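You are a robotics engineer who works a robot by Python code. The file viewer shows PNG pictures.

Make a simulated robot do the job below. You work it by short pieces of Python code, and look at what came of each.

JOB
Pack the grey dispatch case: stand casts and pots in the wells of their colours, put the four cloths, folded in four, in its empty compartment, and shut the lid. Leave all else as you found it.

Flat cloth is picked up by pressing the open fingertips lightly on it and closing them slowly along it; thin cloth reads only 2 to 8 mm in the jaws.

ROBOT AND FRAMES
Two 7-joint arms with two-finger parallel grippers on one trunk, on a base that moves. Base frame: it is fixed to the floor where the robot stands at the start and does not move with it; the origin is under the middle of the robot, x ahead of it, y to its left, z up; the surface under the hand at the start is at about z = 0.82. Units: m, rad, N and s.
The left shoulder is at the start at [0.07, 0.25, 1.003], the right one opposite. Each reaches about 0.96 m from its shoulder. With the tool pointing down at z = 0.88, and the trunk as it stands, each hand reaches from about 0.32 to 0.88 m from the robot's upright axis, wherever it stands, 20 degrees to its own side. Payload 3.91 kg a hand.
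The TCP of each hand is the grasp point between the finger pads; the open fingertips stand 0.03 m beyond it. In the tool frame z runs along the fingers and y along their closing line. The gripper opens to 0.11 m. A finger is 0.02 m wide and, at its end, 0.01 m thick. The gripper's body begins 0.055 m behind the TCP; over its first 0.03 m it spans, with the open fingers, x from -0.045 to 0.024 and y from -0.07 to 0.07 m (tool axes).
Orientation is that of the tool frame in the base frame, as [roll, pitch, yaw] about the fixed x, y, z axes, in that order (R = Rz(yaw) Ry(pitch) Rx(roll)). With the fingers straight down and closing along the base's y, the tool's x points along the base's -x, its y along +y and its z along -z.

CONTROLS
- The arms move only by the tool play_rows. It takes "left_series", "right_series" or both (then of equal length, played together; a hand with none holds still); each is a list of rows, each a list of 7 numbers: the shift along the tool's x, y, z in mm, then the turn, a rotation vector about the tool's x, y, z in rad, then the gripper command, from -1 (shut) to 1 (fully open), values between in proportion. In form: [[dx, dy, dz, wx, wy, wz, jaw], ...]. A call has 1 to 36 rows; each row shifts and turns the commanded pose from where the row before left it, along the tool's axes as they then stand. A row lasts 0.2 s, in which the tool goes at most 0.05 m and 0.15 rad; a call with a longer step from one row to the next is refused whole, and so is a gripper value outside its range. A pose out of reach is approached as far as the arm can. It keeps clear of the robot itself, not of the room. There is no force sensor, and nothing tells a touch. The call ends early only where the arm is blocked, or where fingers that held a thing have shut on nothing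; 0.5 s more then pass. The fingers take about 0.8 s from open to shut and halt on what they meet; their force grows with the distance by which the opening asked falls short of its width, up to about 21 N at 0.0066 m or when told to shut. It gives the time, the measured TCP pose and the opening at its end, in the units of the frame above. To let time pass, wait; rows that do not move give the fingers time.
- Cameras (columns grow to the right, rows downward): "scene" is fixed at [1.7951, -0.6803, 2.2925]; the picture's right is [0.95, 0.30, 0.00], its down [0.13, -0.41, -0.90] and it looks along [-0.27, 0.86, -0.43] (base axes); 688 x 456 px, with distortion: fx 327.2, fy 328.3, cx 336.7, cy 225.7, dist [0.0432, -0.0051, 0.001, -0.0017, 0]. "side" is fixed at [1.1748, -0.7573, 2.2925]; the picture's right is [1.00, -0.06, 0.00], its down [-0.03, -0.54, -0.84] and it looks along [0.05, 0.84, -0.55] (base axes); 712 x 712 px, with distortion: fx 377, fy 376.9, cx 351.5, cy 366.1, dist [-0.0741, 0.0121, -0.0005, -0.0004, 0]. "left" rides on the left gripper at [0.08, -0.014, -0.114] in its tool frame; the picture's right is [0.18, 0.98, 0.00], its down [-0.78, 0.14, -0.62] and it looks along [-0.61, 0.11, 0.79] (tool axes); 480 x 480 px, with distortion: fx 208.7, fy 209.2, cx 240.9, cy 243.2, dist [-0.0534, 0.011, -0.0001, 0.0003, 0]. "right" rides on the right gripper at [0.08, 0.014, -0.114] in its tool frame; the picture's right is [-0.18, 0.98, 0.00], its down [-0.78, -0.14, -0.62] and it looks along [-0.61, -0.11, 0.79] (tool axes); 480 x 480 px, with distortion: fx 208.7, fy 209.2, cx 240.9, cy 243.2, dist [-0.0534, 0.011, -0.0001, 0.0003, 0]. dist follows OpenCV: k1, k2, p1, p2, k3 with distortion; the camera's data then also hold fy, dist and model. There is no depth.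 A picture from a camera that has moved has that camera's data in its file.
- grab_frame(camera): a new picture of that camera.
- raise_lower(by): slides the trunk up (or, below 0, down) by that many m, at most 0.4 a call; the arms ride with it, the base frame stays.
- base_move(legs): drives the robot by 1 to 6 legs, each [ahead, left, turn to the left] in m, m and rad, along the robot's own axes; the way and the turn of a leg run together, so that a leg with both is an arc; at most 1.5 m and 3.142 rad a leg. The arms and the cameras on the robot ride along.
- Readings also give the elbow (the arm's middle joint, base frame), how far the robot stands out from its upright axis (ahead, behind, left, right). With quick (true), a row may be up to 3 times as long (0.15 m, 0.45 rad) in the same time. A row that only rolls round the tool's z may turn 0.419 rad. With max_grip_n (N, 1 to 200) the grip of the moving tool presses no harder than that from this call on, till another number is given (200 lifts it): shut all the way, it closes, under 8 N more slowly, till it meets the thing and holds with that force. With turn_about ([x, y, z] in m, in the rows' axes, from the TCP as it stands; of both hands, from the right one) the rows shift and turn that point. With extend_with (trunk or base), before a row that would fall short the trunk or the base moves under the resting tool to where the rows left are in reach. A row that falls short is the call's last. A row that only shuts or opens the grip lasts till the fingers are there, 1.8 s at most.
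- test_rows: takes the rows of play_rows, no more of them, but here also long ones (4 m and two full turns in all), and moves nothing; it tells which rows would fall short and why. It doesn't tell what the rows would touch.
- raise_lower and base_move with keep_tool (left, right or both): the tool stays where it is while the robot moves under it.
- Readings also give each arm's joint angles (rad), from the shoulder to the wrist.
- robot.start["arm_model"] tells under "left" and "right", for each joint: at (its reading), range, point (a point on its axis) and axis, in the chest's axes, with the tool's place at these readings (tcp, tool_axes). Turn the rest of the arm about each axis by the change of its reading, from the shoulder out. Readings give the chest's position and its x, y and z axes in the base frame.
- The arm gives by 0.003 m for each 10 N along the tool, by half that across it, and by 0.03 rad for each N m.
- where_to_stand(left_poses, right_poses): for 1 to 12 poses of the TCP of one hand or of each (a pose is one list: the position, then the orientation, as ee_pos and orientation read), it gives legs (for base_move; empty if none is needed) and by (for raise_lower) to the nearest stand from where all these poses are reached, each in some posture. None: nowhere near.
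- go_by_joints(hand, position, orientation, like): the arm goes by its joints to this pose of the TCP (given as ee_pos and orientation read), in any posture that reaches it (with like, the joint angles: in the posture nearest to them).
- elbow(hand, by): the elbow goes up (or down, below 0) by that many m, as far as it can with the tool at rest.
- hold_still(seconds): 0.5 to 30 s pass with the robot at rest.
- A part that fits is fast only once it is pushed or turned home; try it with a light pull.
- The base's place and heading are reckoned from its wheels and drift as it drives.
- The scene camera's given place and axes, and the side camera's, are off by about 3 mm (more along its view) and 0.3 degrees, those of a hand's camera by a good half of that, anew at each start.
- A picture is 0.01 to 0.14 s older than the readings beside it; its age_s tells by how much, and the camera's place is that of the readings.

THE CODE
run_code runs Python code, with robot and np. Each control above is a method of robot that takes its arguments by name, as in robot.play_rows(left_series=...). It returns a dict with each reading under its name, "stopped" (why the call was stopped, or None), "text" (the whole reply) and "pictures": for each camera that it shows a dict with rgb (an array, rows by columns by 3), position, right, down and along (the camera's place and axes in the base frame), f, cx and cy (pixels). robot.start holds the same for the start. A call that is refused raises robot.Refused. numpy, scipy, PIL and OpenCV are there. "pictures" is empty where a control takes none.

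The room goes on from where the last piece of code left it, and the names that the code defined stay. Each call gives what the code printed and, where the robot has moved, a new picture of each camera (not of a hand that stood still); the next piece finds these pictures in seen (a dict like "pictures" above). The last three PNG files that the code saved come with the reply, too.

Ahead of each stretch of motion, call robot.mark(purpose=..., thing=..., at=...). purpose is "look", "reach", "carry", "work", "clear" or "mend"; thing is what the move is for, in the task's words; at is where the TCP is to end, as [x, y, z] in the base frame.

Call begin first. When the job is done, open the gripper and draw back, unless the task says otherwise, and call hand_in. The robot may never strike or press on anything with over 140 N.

Request:
begin()

```text
The code runs in /workdir/runs/start0.
time_s: 0.0
left_ee_pos: [0.5248, 0.3568, 1.1614]
left_orientation: [3.14, -0.002, -3.131]
left_gripper_width: 0.11
left_joint angles: [2.665, 0.819, -2.234, 1.541, 2.234, -1.82, 0.572]
left_elbow: [0.2117, 0.532, 1.2509]
right_ee_pos: [0.4931, -0.0942, 1.2028]
right_orientation: [-3.135, -0.003, 3.137]
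right_gripper_width: 0.11
right_joint angles: [2.613, 0.384, -2.011, 1.487, -0.648, 1.721, -2.187]
right_elbow: [0.2678, -0.3829, 1.3249]
trunk travel left (down, up): [-0.438, 0.502]
robot x, y, heading: [0.0, -0.0031, 0.0]
stands out: [0.58, 0.29, 0.62, 0.46]
chest position: [0.0033, 0.001, 1.0031]
chest axes: [[1.0, 0.0, -0.0032], [0.0, 1.0, -0.0009], [0.0032, 0.0009, 1.0]]
at 0 s; pictures: scene, right, left, side
```

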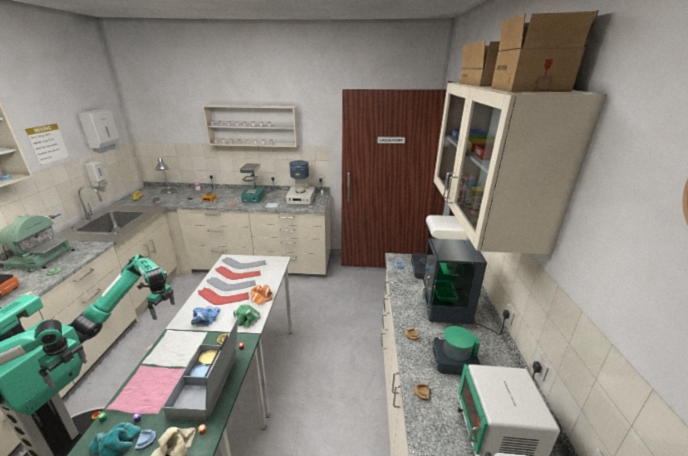

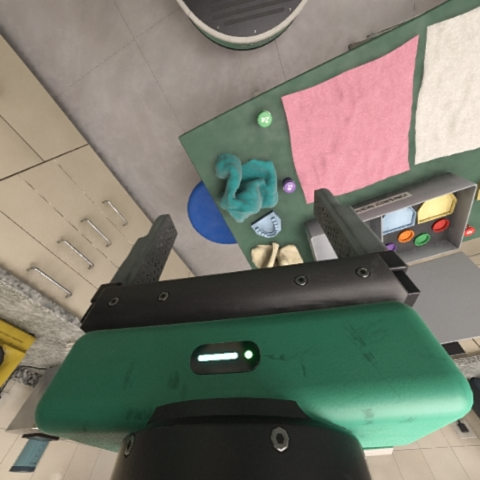

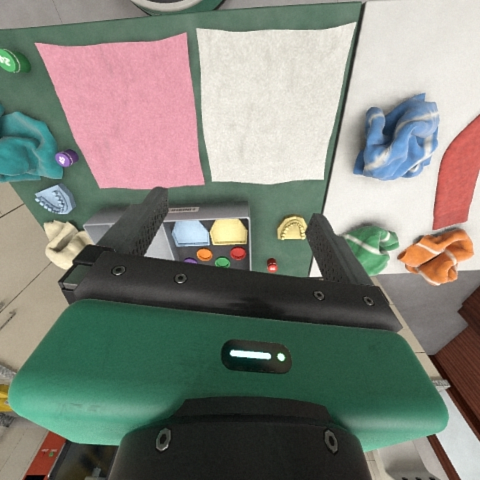

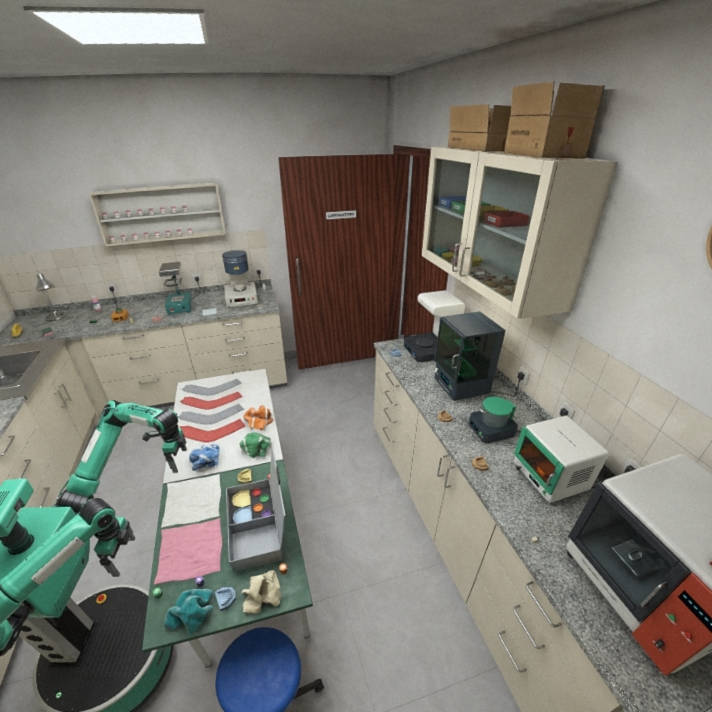

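```python
import cv2, os
from PIL import Image
print(robot.start.keys())
for k,v in robot.start['pictures'].items():
    print(k,{a:(b if a!='rgb' else b.shape) for a,b in v.items()})
def crop(p,box,s,name):
    im=Image.fromarray(p['rgb']).crop(box)
    im=im.resize((int(im.width*s),int(im.height*s)),Image.LANCZOS); im.save(name)
P=robot.start['pictures']
crop(P['side'],(130,360,330,660),4.5,'a.png')
crop(P['left'],(0,0,480,300),3,'b.png')
crop(P['right'],(160,0,480,300),4,'c.png')
print(robot.start['arm_model'])
```

```text
dict_keys(['stopped', 'text', 'time_s', 'left_ee_pos', 'left_orientation', 'left_gripper_width', 'left_joint angles', 'left_elbow', 'right_ee_pos', 'right_orientation', 'right_gripper_width', 'right_joint angles', 'right_elbow', 'trunk travel left (down, up)', 'robot x, y, heading', 'stands out', 'chest position', 'chest axes', 'pictures', 'arm_model'])
scene {'position': array([ 1.7951, -0.6803,  2.2925]), 'right': array([0.9535, 0.3015, 0.    ]), 'down': array([ 0.1308, -0.4136, -0.901 ]), 'along': array([-0.2717,  0.8591, -0.4337]), 'f': 327.2, 'cx': 336.7, 'cy': 225.7, 'fy': 328.3, 'dist': array([ 0.0432, -0.0051,  0.001 , -0.0017,  0.    ]), 'model': 'radial', 'age_s': 0.082, 'rgb': (456, 688, 3)}
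right {'position': array([ 0.4141, -0.0785,  1.3168]), 'right': array([ 0.183 ,  0.9831, -0.0069]), 'down': array([ 0.7777, -0.1405,  0.6128]), 'along': array([ 0.6014, -0.1174, -0.7902]), 'f': 208.7, 'cx': 240.9, 'cy': 243.2, 'fy': 209.2, 'dist': array([-0.0534,  0.011 , -0.0001,  0.0003,  0.    ]), 'model': 'radial', 'age_s': 0.043, 'rgb': (480, 480, 3)}
left {'position': array([0.446 , 0.3403, 1.2758]), 'right': array([-0.1896,  0.9819,  0.0023]), 'down': array([0.7755, 0.1483, 0.6138]), 'along': array([ 0.6023,  0.1182, -0.7895]), 'f': 208.7, 'cx': 240.9, 'cy': 243.2, 'fy': 209.2, 'dist': array([-0.0534,  0.011 , -0.0001,  0.0003,  0.    ]), 'model': 'radial', 'age_s': 0.05, 'rgb': (480, 480, 3)}
side {'position': array([ 1.1748, -0.7573,  2.2925]), 'right': array([ 0.9984, -0.0566,  0.    ]), 'down': array([-0.0309, -0.5448, -0.838 ]), 'along': array([ 0.0474,  0.8367, -0.5456]), 'f': 377.0, 'cx': 351.5, 'cy': 366.1, 'fy': 376.9, 'dist': array([-0.0741,  0.0121, -0.0005, -0.0004,  0.    ]), 'model': 'radial', 'age_s': 0.113, 'rgb': (712, 712, 3)}
{'left': {'at': [2.66494, 0.81943, -2.23402, 1.54147, 2.23472, -1.82003, 0.5716], 'range': [[-1.15192, 2.96706], [-0.40143, 2.56563], [-2.56563, 2.56563], [0.03491, 2.51327], [-2.86234, 2.86234], [-2.00713, 2.00713], [-3.00197, 3.00197]], 'point': [[0.0668, 0.1735, 0.0007], [0.0668, 0.2491, 0.0008], [0.1041, 0.3367, 0.0737], [0.2075, 0.5304, 0.2487], [0.3103, 0.4842, 0.2902], [0.5164, 0.3542, 0.3528], [0.5167, 0.3544, 0.2978]], 'axis': [[0.0, -1.0, -0.0009], [-0.89, -0.0004, 0.456], [-0.3113, -0.7302, -0.6082], [0.4961, 0.421, -0.7593], [-0.8193, 0.5165, -0.2489], [-0.5321, -0.8467, -0.0055], [-0.005, -0.0034, 1.0]], 'slides': [False, False, False, False, False, False, False], 'tcp': [0.5173, 0.3549, 0.1628], 'tool_axes': [[-0.9999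, -0.0105, -0.005], [-0.0105, 0.9999, 0.0034], [0.005, 0.0034, -1.0]]}, 'right': {'at': [2.61258, 0.38397, -2.0101, 1.48685, -0.64717, 1.72072, -2.18602], 'range': [[-1.15192, 2.96706], [-0.40143, 2.56563], [-2.56563, 2.56563], [0.03491, 2.51327], [-2.86234, 2.86234], [-2.00713, 2.00713], [-3.00197, 3.00197]], 'point': [[0.0668, -0.1753, 0.0004], [0.0668, -0.2509, 0.0003], [0.1226, -0.2959, 0.0965], [0.2637, -0.3842, 0.3226], [0.3402, -0.2978, 0.3559], [0.4849, -0.0953, 0.393], [0.485, -0.0956, 0.338]], 'axis': [[0.0, -1.0, -0.0009], [0.8649, 0.0004, -0.5019], [0.4654, -0.3752, 0.8016], [-0.7029, 0.3938, 0.5924], [0.5751, 0.8047, 0.1474], [-0.8132, 0.582, -0.005], [0.0029, -0.0045, -1.0]], 'slides': [False, False, False, False, False, False, False], 'tcp': [0.4854, -0.0962, 0.203], 'tool_axes': [[-1.0, 0.006, -0.003], [0.006, 1.0, -0.0045], [0.0029, -0.0045, -1.0]]}}
at 0 s; pictures: a.png, b.png, c.png
```

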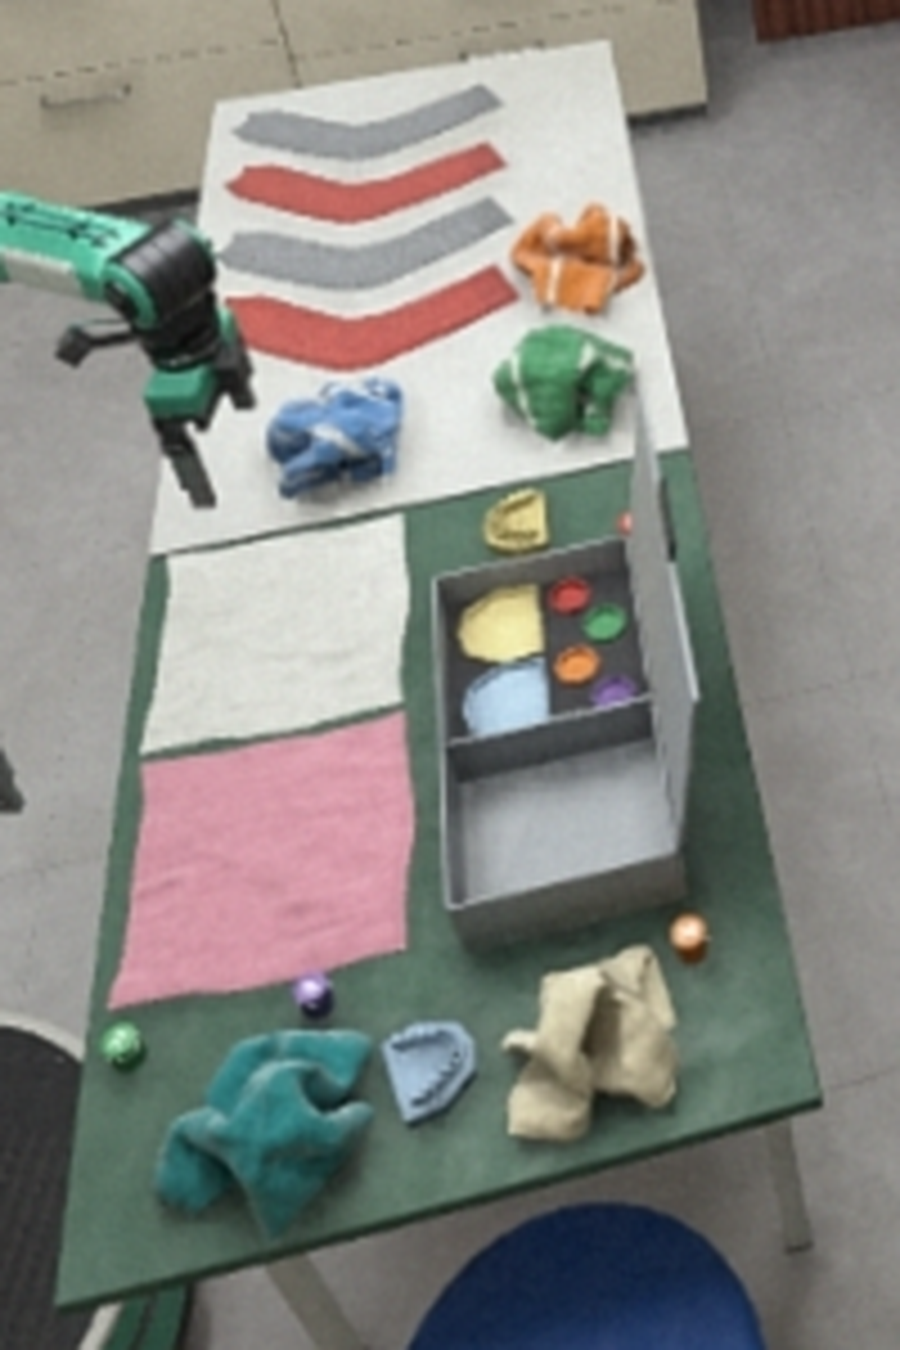

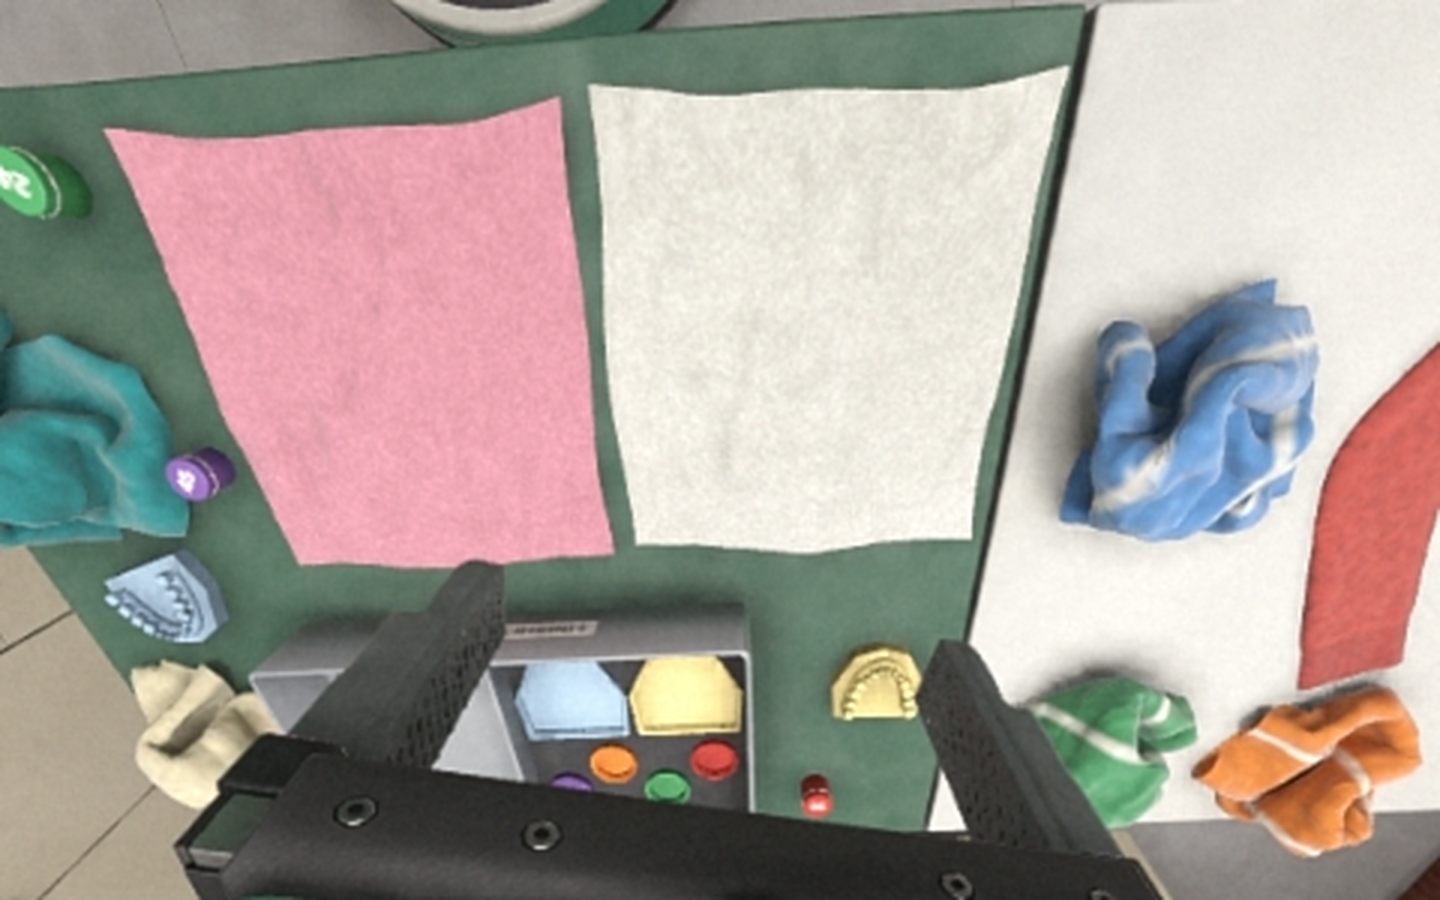

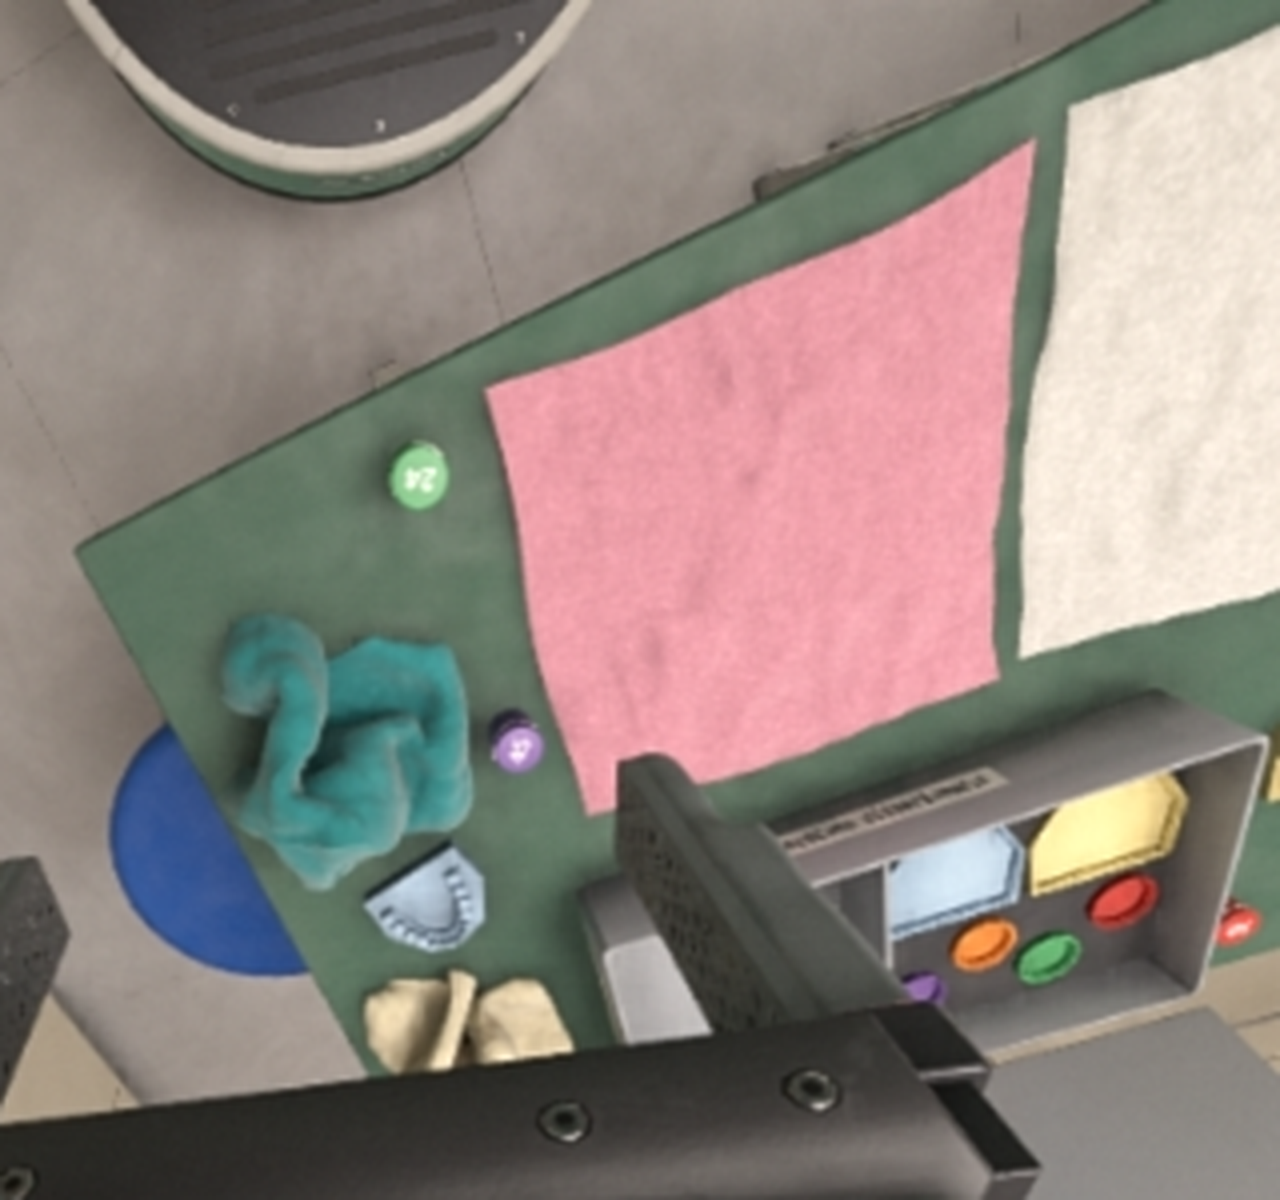

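```python
from scipy.spatial.transform import Rotation as Rot
from PIL import ImageDraw
def KD(p):
    return np.array([[p['f'],0,p['cx']],[0,p.get('fy',p['f']),p['cy']],[0,0,1.]]), np.array(p.get('dist',np.zeros(5)),float)
def RC(p):
    R=np.array([p['right'],p['down'],p['along']],float)
    u,s,vt=np.linalg.svd(R); return u@vt
def ray(p,uv):
    K,D=KD(p)
    n=cv2.undistortPointsIter(np.array(uv,float).reshape(-1,1,2),K,D,None,None,(3,50,1e-9)).reshape(-1,2)
    d=np.c_[n,np.ones(len(n))]@RC(p)
    d/=np.linalg.norm(d,axis=1,keepdims=True)
    return d if np.ndim(uv)>1 else d[0]
def onz(p,uv,z):
    d=ray(p,uv); o=np.array(p['position'])
    if d.ndim==1: return o+d*(z-o[2])/d[2]
    return o+d*((z-o[2])/d[:,2:3])
def proj(p,X):
    K,D=KD(p); X=np.array(X,float); sh=X.shape
    c=(X.reshape(-1,3)-p['position'])@RC(p).T
    zz=np.maximum(c[:,2],1e-3)
    x=c[:,0]/zz;y=c[:,1]/zz;r2=x*x+y*y
    k=1+D[0]*r2+D[1]*r2**2+D[4]*r2**3
    xd=x*k+2*D[2]*x*y+D[3]*(r2+2*x*x); yd=y*k+D[2]*(r2+2*y*y)+2*D[3]*x*y
    uv=np.c_[K[0,0]*xd+K[0,2],K[1,1]*yd+K[1,2]]
    uv[(c[:,2]<0.01)|(r2>4)]=-1000
    return uv.reshape(sh[:-1]+(2,))
def tri(obs):
    A=np.zeros((3,3));b=np.zeros(3)
    for p,uv in obs:
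        d=ray(p,uv);M=np.eye(3)-np.outer(d,d);A+=M;b+=M@p['position']
    X=np.linalg.solve(A,b)
    return X,[np.round(proj(p,X)-uv,1) for p,uv in obs]
def ortho(p,z,xr,yr,res=0.001,name=None,grid=0.05,marks=()):
    # picture: up = +x, left = +y
    xs=np.arange(xr[1],xr[0],-res); ys=np.arange(yr[1],yr[0],-res)
    Xg,Yg=np.meshgrid(xs,ys,indexing='ij')
    uv=proj(p,np.stack([Xg,Yg,np.full_like(Xg,z)],-1)).astype(np.float32)
    im=cv2.remap(p['rgb'],uv[...,0],uv[...,1],cv2.INTER_CUBIC)
    if name:
        I=Image.fromarray(im);d=ImageDraw.Draw(I,'RGBA')
        if grid:
            for x in np.arange(np.ceil(xr[0]/grid)*grid,xr[1],grid):
                r=(xr[1]-x)/res; d.line([(0,r),(I.width,r)],fill=(255,255,0,70)); d.text((2,r-11),'%.2f'%x,fill=(255,255,0,255))
            for y in np.arange(np.ceil(yr[0]/grid)*grid,yr[1],grid):
                c=(yr[1]-y)/res; d.line([(c,0),(c,I.height)],fill=(255,255,0,70)); d.text((c+2,2),'%.2f'%y,fill=(255,255,0,255))
        for m in marks:
            c=(yr[1]-m[1])/res;r=(xr[1]-m[0])/res
            d.ellipse([c-3,r-3,c+3,r+3],outline=(255,0,0,255))
        I.save(name)
    return im
S0=robot.start['pictures']
def L(u,v): return (u/3-.33,v/3-.33)
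def Rr(u,v): return (160+u/4-.375,v/4-.375)
def Sd(u,v): return (130+u/4.5-.39,360+v/4.5-.39)
pts={'pinkNR':[L(104,128),Rr(486,388),Sd(108,1008)],'pinkNL':[L(560,96),Rr(1036,138),Sd(142,764)],'pinkFR':[L(299,565),Rr(588,816),Sd(408,947)],'pinkFL':[L(614,553),Rr(999,678),Sd(405,711)],
'whNR':[L(589,84),Rr(1069,105),Sd(140,754)],'whFR':[L(637,544),Rr(1018,660),Sd(402,703)],
'caseTopNL':[L(750,654),Rr(1266,740),Sd(434,578)],'green':[L(12,182),Rr(418,477),Sd(122,1042)],'purple':[L(188,479),Rr(519,748),Sd(312,988)],'red':[L(817,803),Rr(1238,926),Sd(628,520)]}
for k,v in pts.items():
    X,e=tri(list(zip([S0['left'],S0['right'],S0['side']],v))); X2,e2=tri(list(zip([S0['left'],S0['right']],v))); print(k,X.round(4),e,X2.round(4))
ortho(S0['left'],0.82,(0.25,1.05),(-0.35,0.85),0.001,'a.png')
ortho(S0['right'],0.82,(0.25,1.05),(-0.45,0.75),0.001,'b.png')
ortho(S0['side'],0.82,(0.25,1.05),(-0.45,0.85),0.001,'c.png')
```

```text
pinkNR [ 0.4473 -0.0048  0.8193] [array([-0.5, -0.9]), array([1. , 0.8]), array([-0.2,  0.5])] [ 0.4471 -0.0063  0.8166]
pinkNL [0.3926 0.2414 0.8144] [array([0.1, 0.7]), array([-0.1, -0.3]), array([-0.1, -0.1])] [0.3925 0.2414 0.8151]
pinkFR [0.6975 0.0466 0.8145] [array([-0.7, -0.5]), array([1.1, 0.1]), array([0.2, 0.5])] [0.7006 0.045  0.8092]
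pinkFL [0.6426 0.2928 0.8175] [array([-0.6, -0.3]), array([ 0.5, -0.4]), array([ 0.4, -0.1])] [0.6445 0.2939 0.8148]
whNR [0.3842 0.2556 0.8097] [array([0.1, 0.5]), array([-0. , -0.1]), array([-0.1,  0. ])] [0.384  0.2555 0.81  ]
whFR [0.6356 0.3079 0.8097] [array([-0.9, -0.4]), array([ 0.9, -0.8]), array([ 0.6, -0.1])] [0.6387 0.3098 0.8049]
caseTopNL [0.6664 0.3985 0.8927] [array([-1.9, -0.8]), array([ 1.9, -1.4]), array([ 0.9, -0.5])] [0.673  0.4043 0.8847]
green [ 0.479  -0.0451  0.8416] [array([ 0.2, -1. ]), array([0.7, 1.6]), array([-0.6,  0.4])] [ 0.4782 -0.0463  0.8409]
purple [ 0.6303 -0.0015  0.8405] [array([-0.6, -0.7]), array([0.9, 0.4]), array([0.1, 0.4])] [ 0.632  -0.0031  0.8369]
red [0.8447 0.5057 0.8444] [array([-1.3, -0.2]), array([ 2.3, -0.9]), array([0.6, 0.1])] [0.857  0.5147 0.8321]
at 0 s; pictures: a.png, b.png, c.png
```

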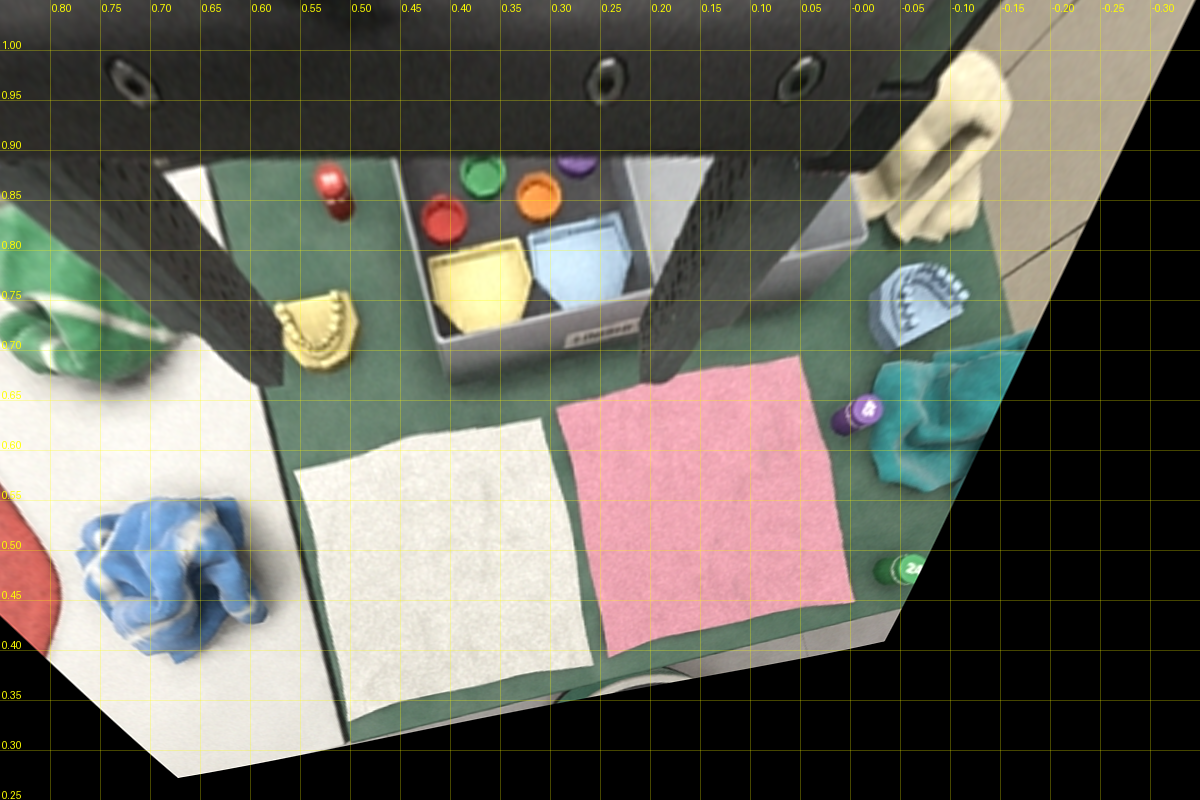

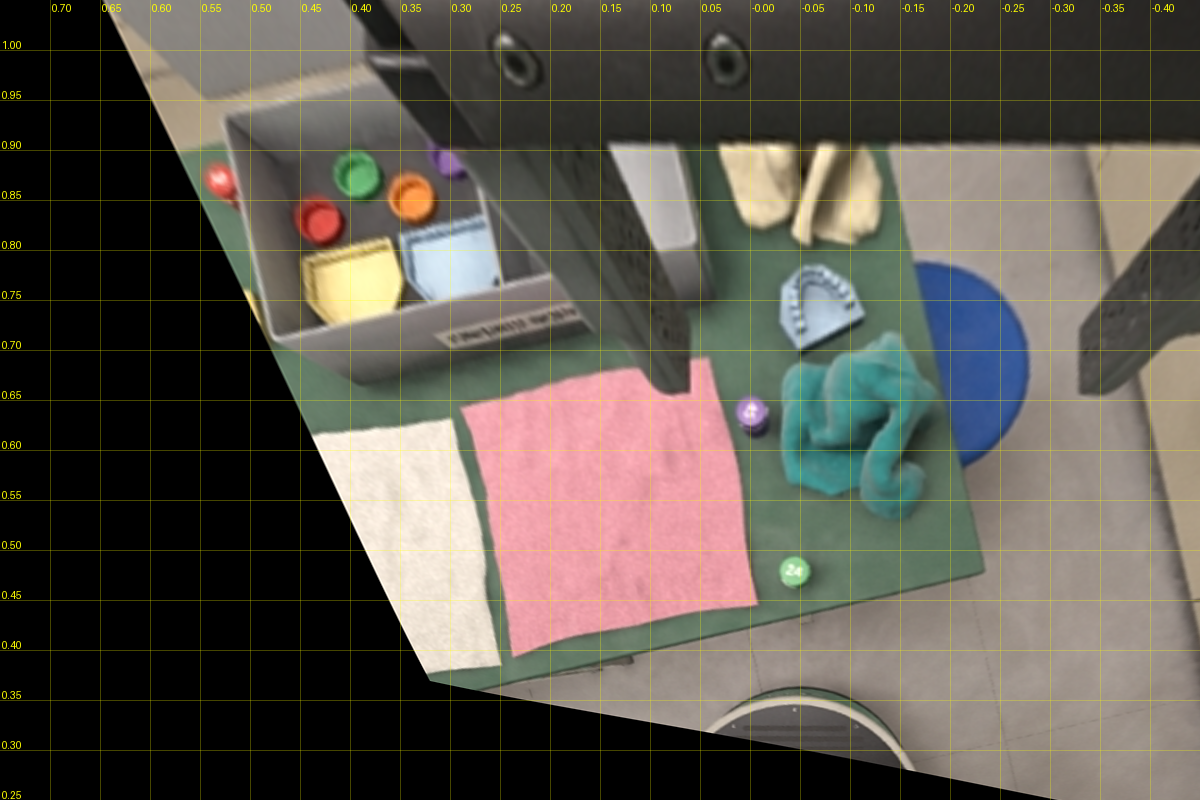

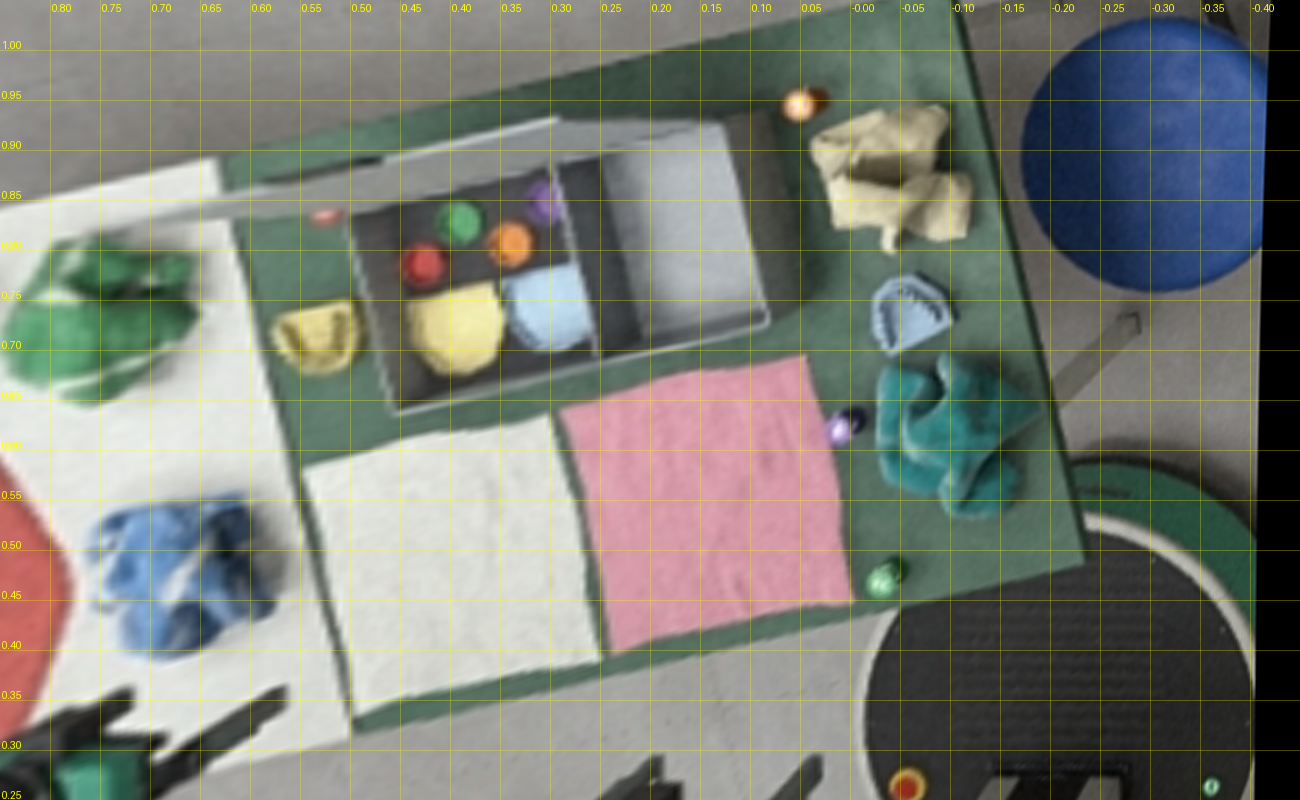

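```python
a=onz(S0['right'],Rr(76,551),0.817); b=onz(S0['left'],L(1084,6),0.817); c=onz(S0['left'],L(0,88),0.817)
print(a,b,c, np.arctan2(-(b-a)[0],(b-a)[1]))
TH=0.228
def Rz(a): return Rot.from_euler('z',a).as_matrix()
RT=Rz(TH)
def W(p): return np.array(p,float)@RT.T      # table -> base
def T(p): return np.array(p,float)@RT        # base -> table
def tcam(p):
    q=dict(p)
    for k in ('position','right','down','along'): q[k]=T(p[k])
    return q
S={k:tcam(v) for k,v in S0.items()}
ortho(S['left'],0.835,(0.68,1.0),(-0.05,0.45),0.0004,'a.png',0.02)
ortho(S['right'],0.835,(0.68,1.0),(-0.15,0.35),0.0004,'b.png',0.02)
ortho(S['side'],0.835,(0.68,1.0),(-0.25,0.35),0.0005,'c.png',0.02)
```

```text
[ 0.47991941 -0.23421946  0.817     ] [0.30708643 0.50002255 0.817     ] [ 0.44234479 -0.05395166  0.817     ] 0.23118120096570557
at 0 s; pictures: a.png, b.png, c.png
```

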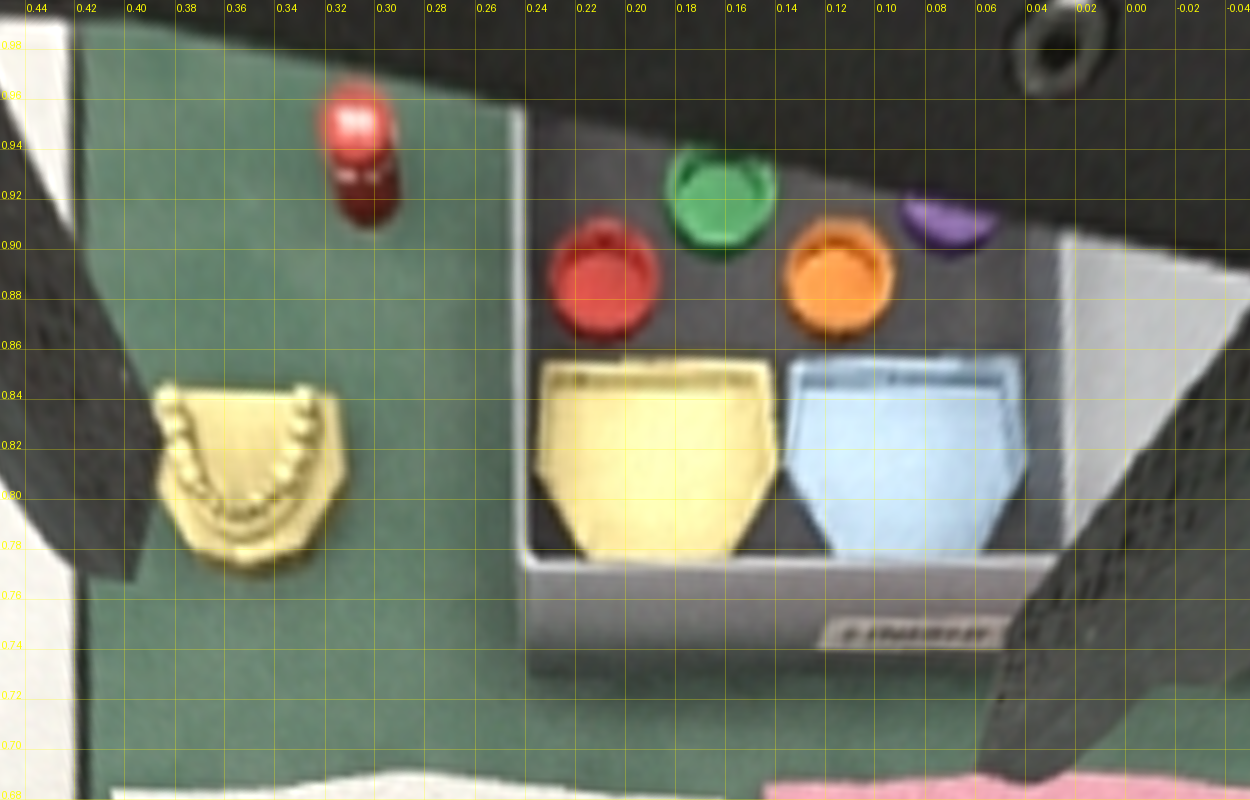

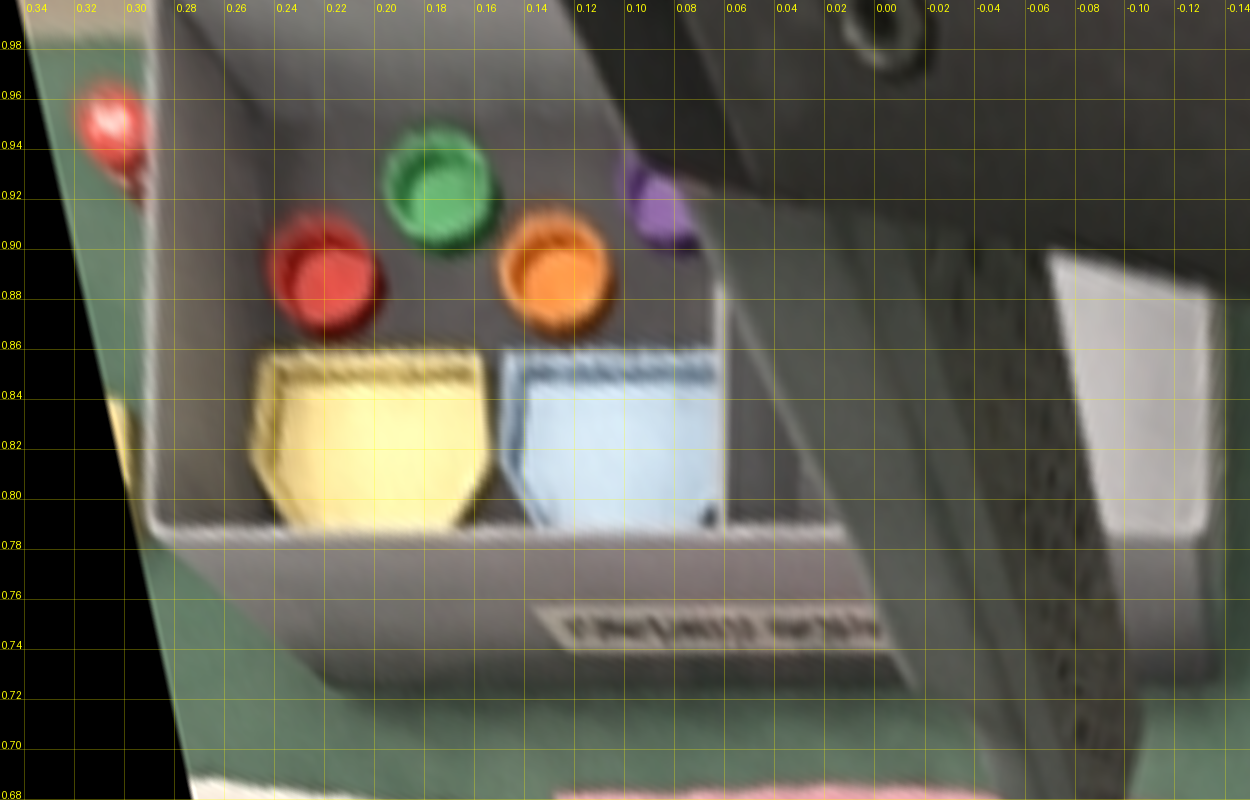

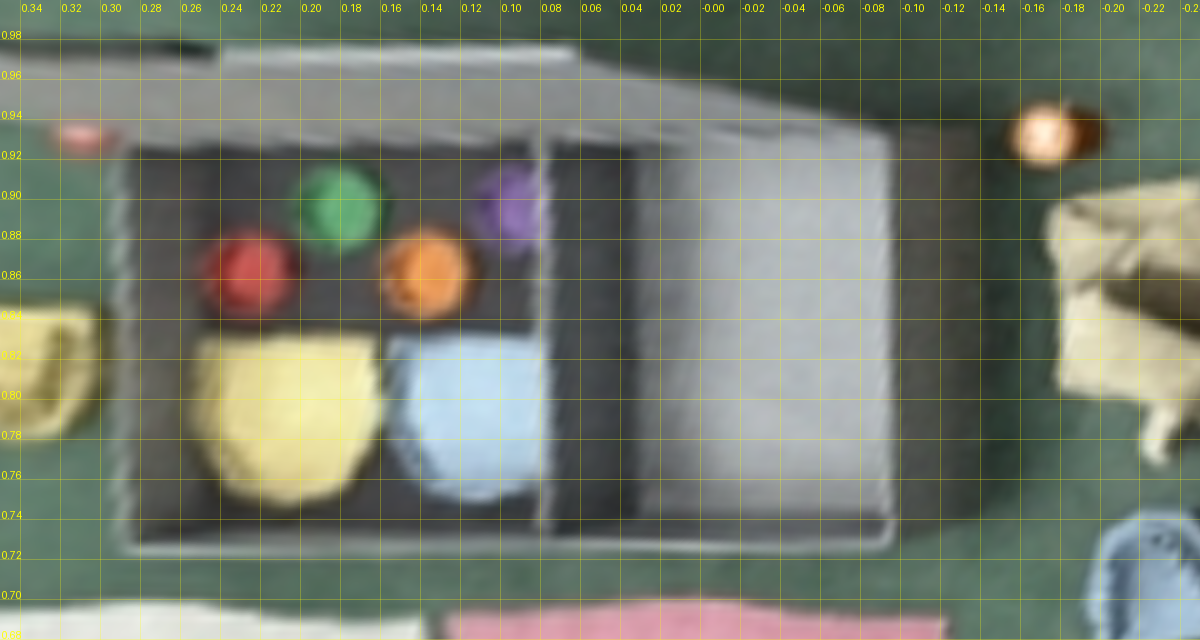

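```python
def viaO(p,u,v,z): return proj(p,np.array([u,v,z]))
pp={'redwell':[(0.889,0.208),(0.891,0.222),(0.863,0.229)],'orwell':[(0.889,0.114),(0.892,0.129),(0.862,0.138)],'grwell':[(0.923,0.162),(0.926,0.175),(0.895,0.184)],
'yelFR':[(0.855,0.142),(0.859,0.157),(0.832,0.163)],'caseNL':[(0.774,0.240),(0.787,0.288),(0.724,0.292)],'redpot':[(0.951,0.308),(0.951,0.306),(0.933,0.312)]}
for k,v in pp.items():
    X,e=tri([(S[c],viaO(S[c],a,b,0.835)) for c,(a,b) in zip(('left','right','side'),v)]); print(k,X.round(4),e)
crop(S0['scene'],(80,290,280,456),6,'a.png')
crop(S0['side'],(215,430,305,590),8,'b.png')
crop(S0['right'],(380,150,480,360),6,'c.png')
AM=robot.start['arm_model']
def fk(h,q):
    m=AM[h]; R=np.eye(3); t=np.zeros(3); pts=[]
    for i in range(7):
        ax=np.array(m['axis'][i]);ax=ax/np.linalg.norm(ax); p=np.array(m['point'][i])
        pts.append(R@p+t)
        Ri=Rot.from_rotvec(ax*(q[i]-m['at'][i])).as_matrix()
        t=R@(p-Ri@p)+t; R=R@Ri
    return R@np.array(m['tcp'])+t, R@np.array(m['tool_axes']).T, np.array(pts)
print(fk('left',AM['left']['at'])[:2])
import inspect
print([x for x in dir(robot) if not x.startswith('_')])
```

```text
redwell [0.8668 0.207  0.859 ] [array([-0.9, -0.5]), array([ 1.8, -0.3]), array([0.5, 0.2])]
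orwell [0.8663 0.1178 0.8595] [array([-1.1, -0.5]), array([ 1.5, -0.4]), array([0.6, 0.1])]
grwell [0.8988 0.1626 0.8593] [array([-1.2, -0.4]), array([ 1.9, -0.6]), array([0.6, 0.2])]
yelFR [0.8362 0.1444 0.8577] [array([-0.9, -0.3]), array([ 1.1, -0.5]), array([ 0.5, -0. ])]
caseNL [0.737  0.2363 0.895 ] [array([-1.2, -0.5]), array([ 2.8, -0.9]), array([0.6, 0.3])]
redpot [0.9367 0.3009 0.8469] [array([-1.7, -0.6]), array([ 2.7, -0.9]), array([ 0.7, -0.1])]
(array([0.5173, 0.3549, 0.1628]), array([[-0.9999, -0.0105,  0.005 ],
       [-0.0105,  0.9999,  0.0034],
       [-0.005 ,  0.0034, -1.    ]]))
['Refused', 'start']
at 0 s; pictures: a.png, b.png, c.png
```

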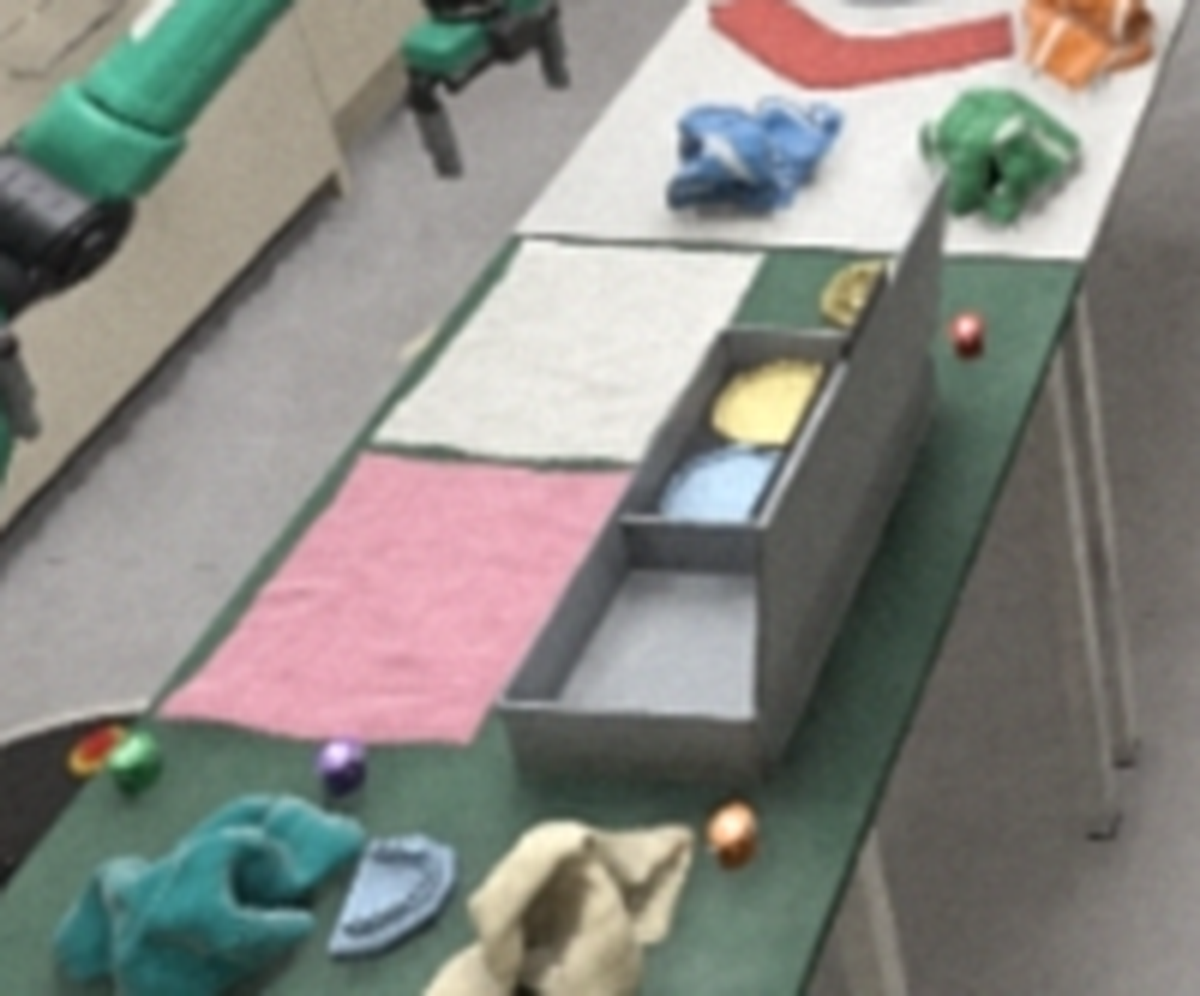

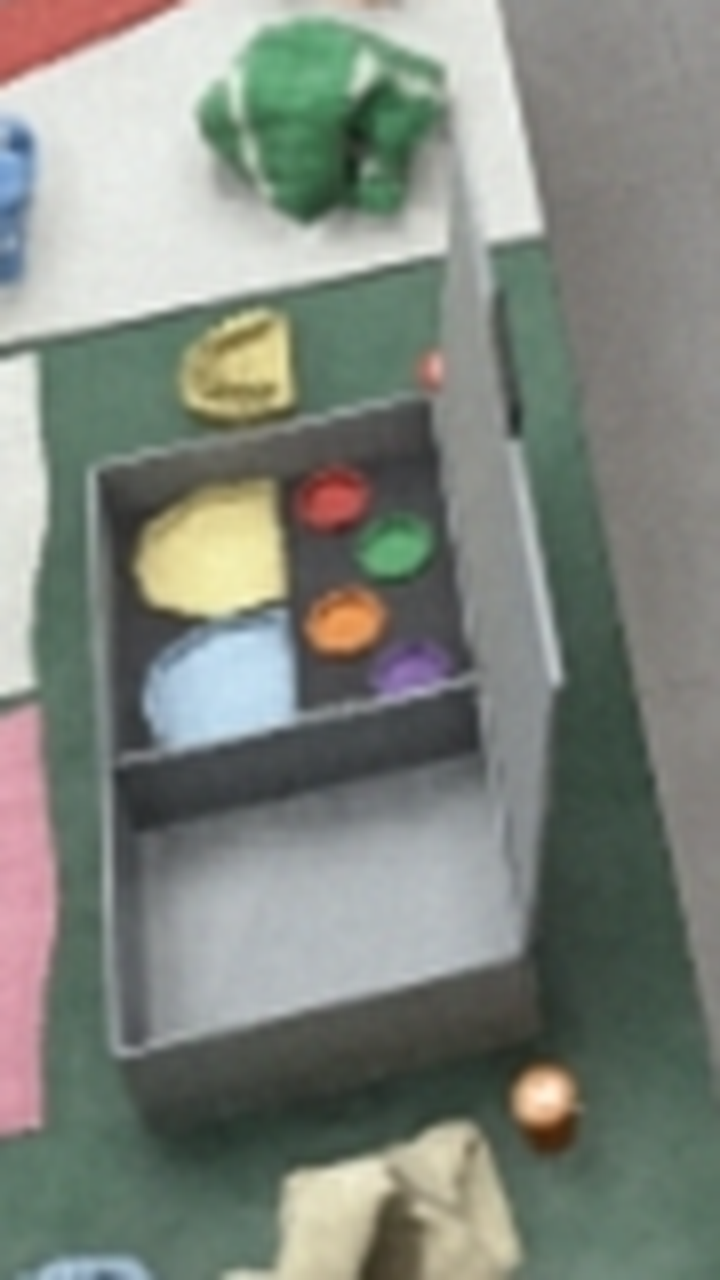

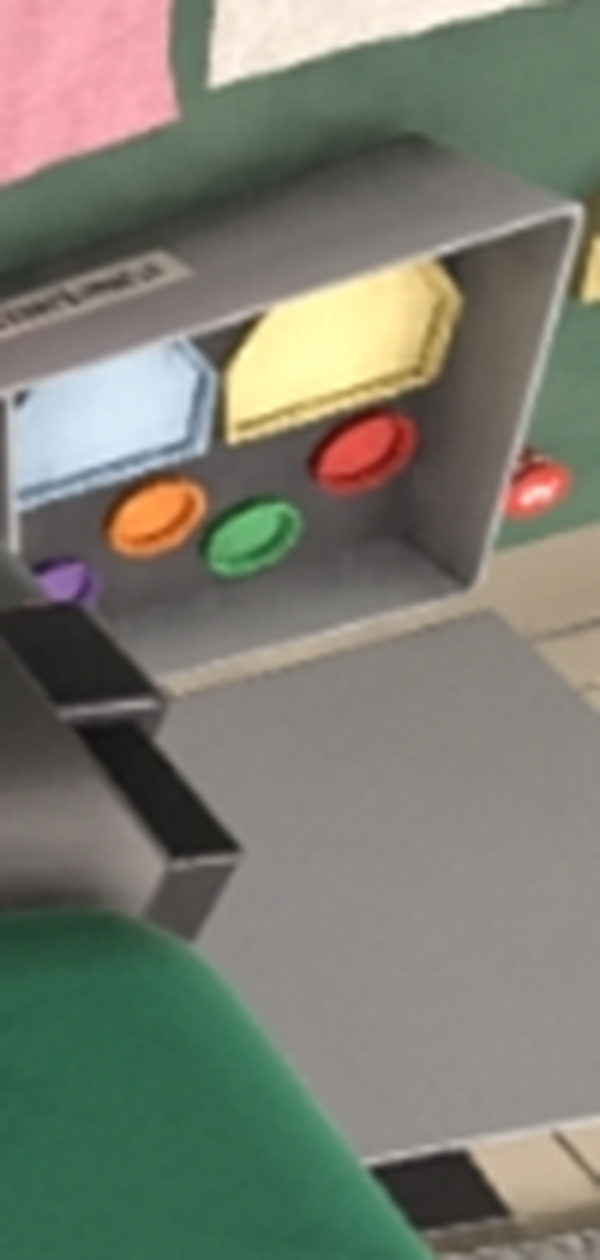

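```python
ST=dict(robot.start)
def cur(h):   # pose in the table frame
    return T(ST[h+'_ee_pos']), RT.T@Rot.from_euler('xyz',ST[h+'_orientation']).as_matrix()
RD=np.diag([-1.,1,-1])
def ori(yaw=0,tilt=0,roll=0,spin=0):
    # fingers down; tilt>0 fingers point ahead; roll>0 fingers point to the left; spin about the fingers (ccw from above); then yaw. degrees
    return Rz(np.radians(yaw))@Rot.from_euler('y',-np.radians(tilt)).as_matrix()@Rot.from_euler('x',np.radians(roll)).as_matrix()@Rz(np.radians(spin))@RD
def torows(p0,R0,seq):
    rows=[]
    for p,R,j in seq:
        d=R0.T@(np.array(p)-p0)*1000; w=Rot.from_matrix(R0.T@R).as_rotvec()
        rows.append([*map(float,d),*map(float,w),float(np.clip(j,-1,1))]); p0=np.array(p,float);R0=R
    return rows
def curB(h): return np.array(ST[h+'_ee_pos']),Rot.from_euler('xyz',ST[h+'_orientation']).as_matrix()
def testB(l=None,r=None):
    kw={}
    if l: kw['left_series']=torows(*curB('left'),[(p,R,1) for p,R in l])
    if r: kw['right_series']=torows(*curB('right'),[(p,R,1) for p,R in r])
    try: return robot.test_rows(**kw)['text']
    except robot.Refused as e: return 'REF '+str(e)
o=np.array([0.10,0.05,0])
A=lambda *p: np.array(p)-o
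print(testB([(A(.67,.395,.85),ori()),(A(.45,.395,.85),ori())],[(A(.67,.175,.85),ori()),(A(.45,.175,.85),ori())]))
print(testB([(A(.67,.13,.85),ori()),(A(.45,.13,.85),ori())],[(A(.67,-.09,.85),ori()),(A(.45,-.09,.85),ori())]))
print(testB(None,[(A(.456,-.153,.85),ori(0,25)),(A(.8,.16,.97),ori(0,25)),(A(.899,.163,.885),ori(0,25))]))
print(testB(None,[(A(.93,-.19,.85),ori(0,25)),(A(.93,-.19,.97),ori(0,25)),(A(.866,.118,.885),ori(0,25))]))
print(testB([(A(.93,.30,.85),ori(0,20)),(A(.93,.3,.97),ori(0,20)),(A(.866,.207,.885),ori(0,20))]))
```

```text
every row is in reach
every row is in reach
right hand would fall short: row 1, 2 (row 1: joint 4 at its end (1 is at the shoulder); short by 0.083 m and 0.087 rad; another posture of the arm reaches the last pose; with extend_with the robot looks for a place from which the rows are in reach)
every row is in reach
every row is in reach
at 0 s; pictures: scene, side
```

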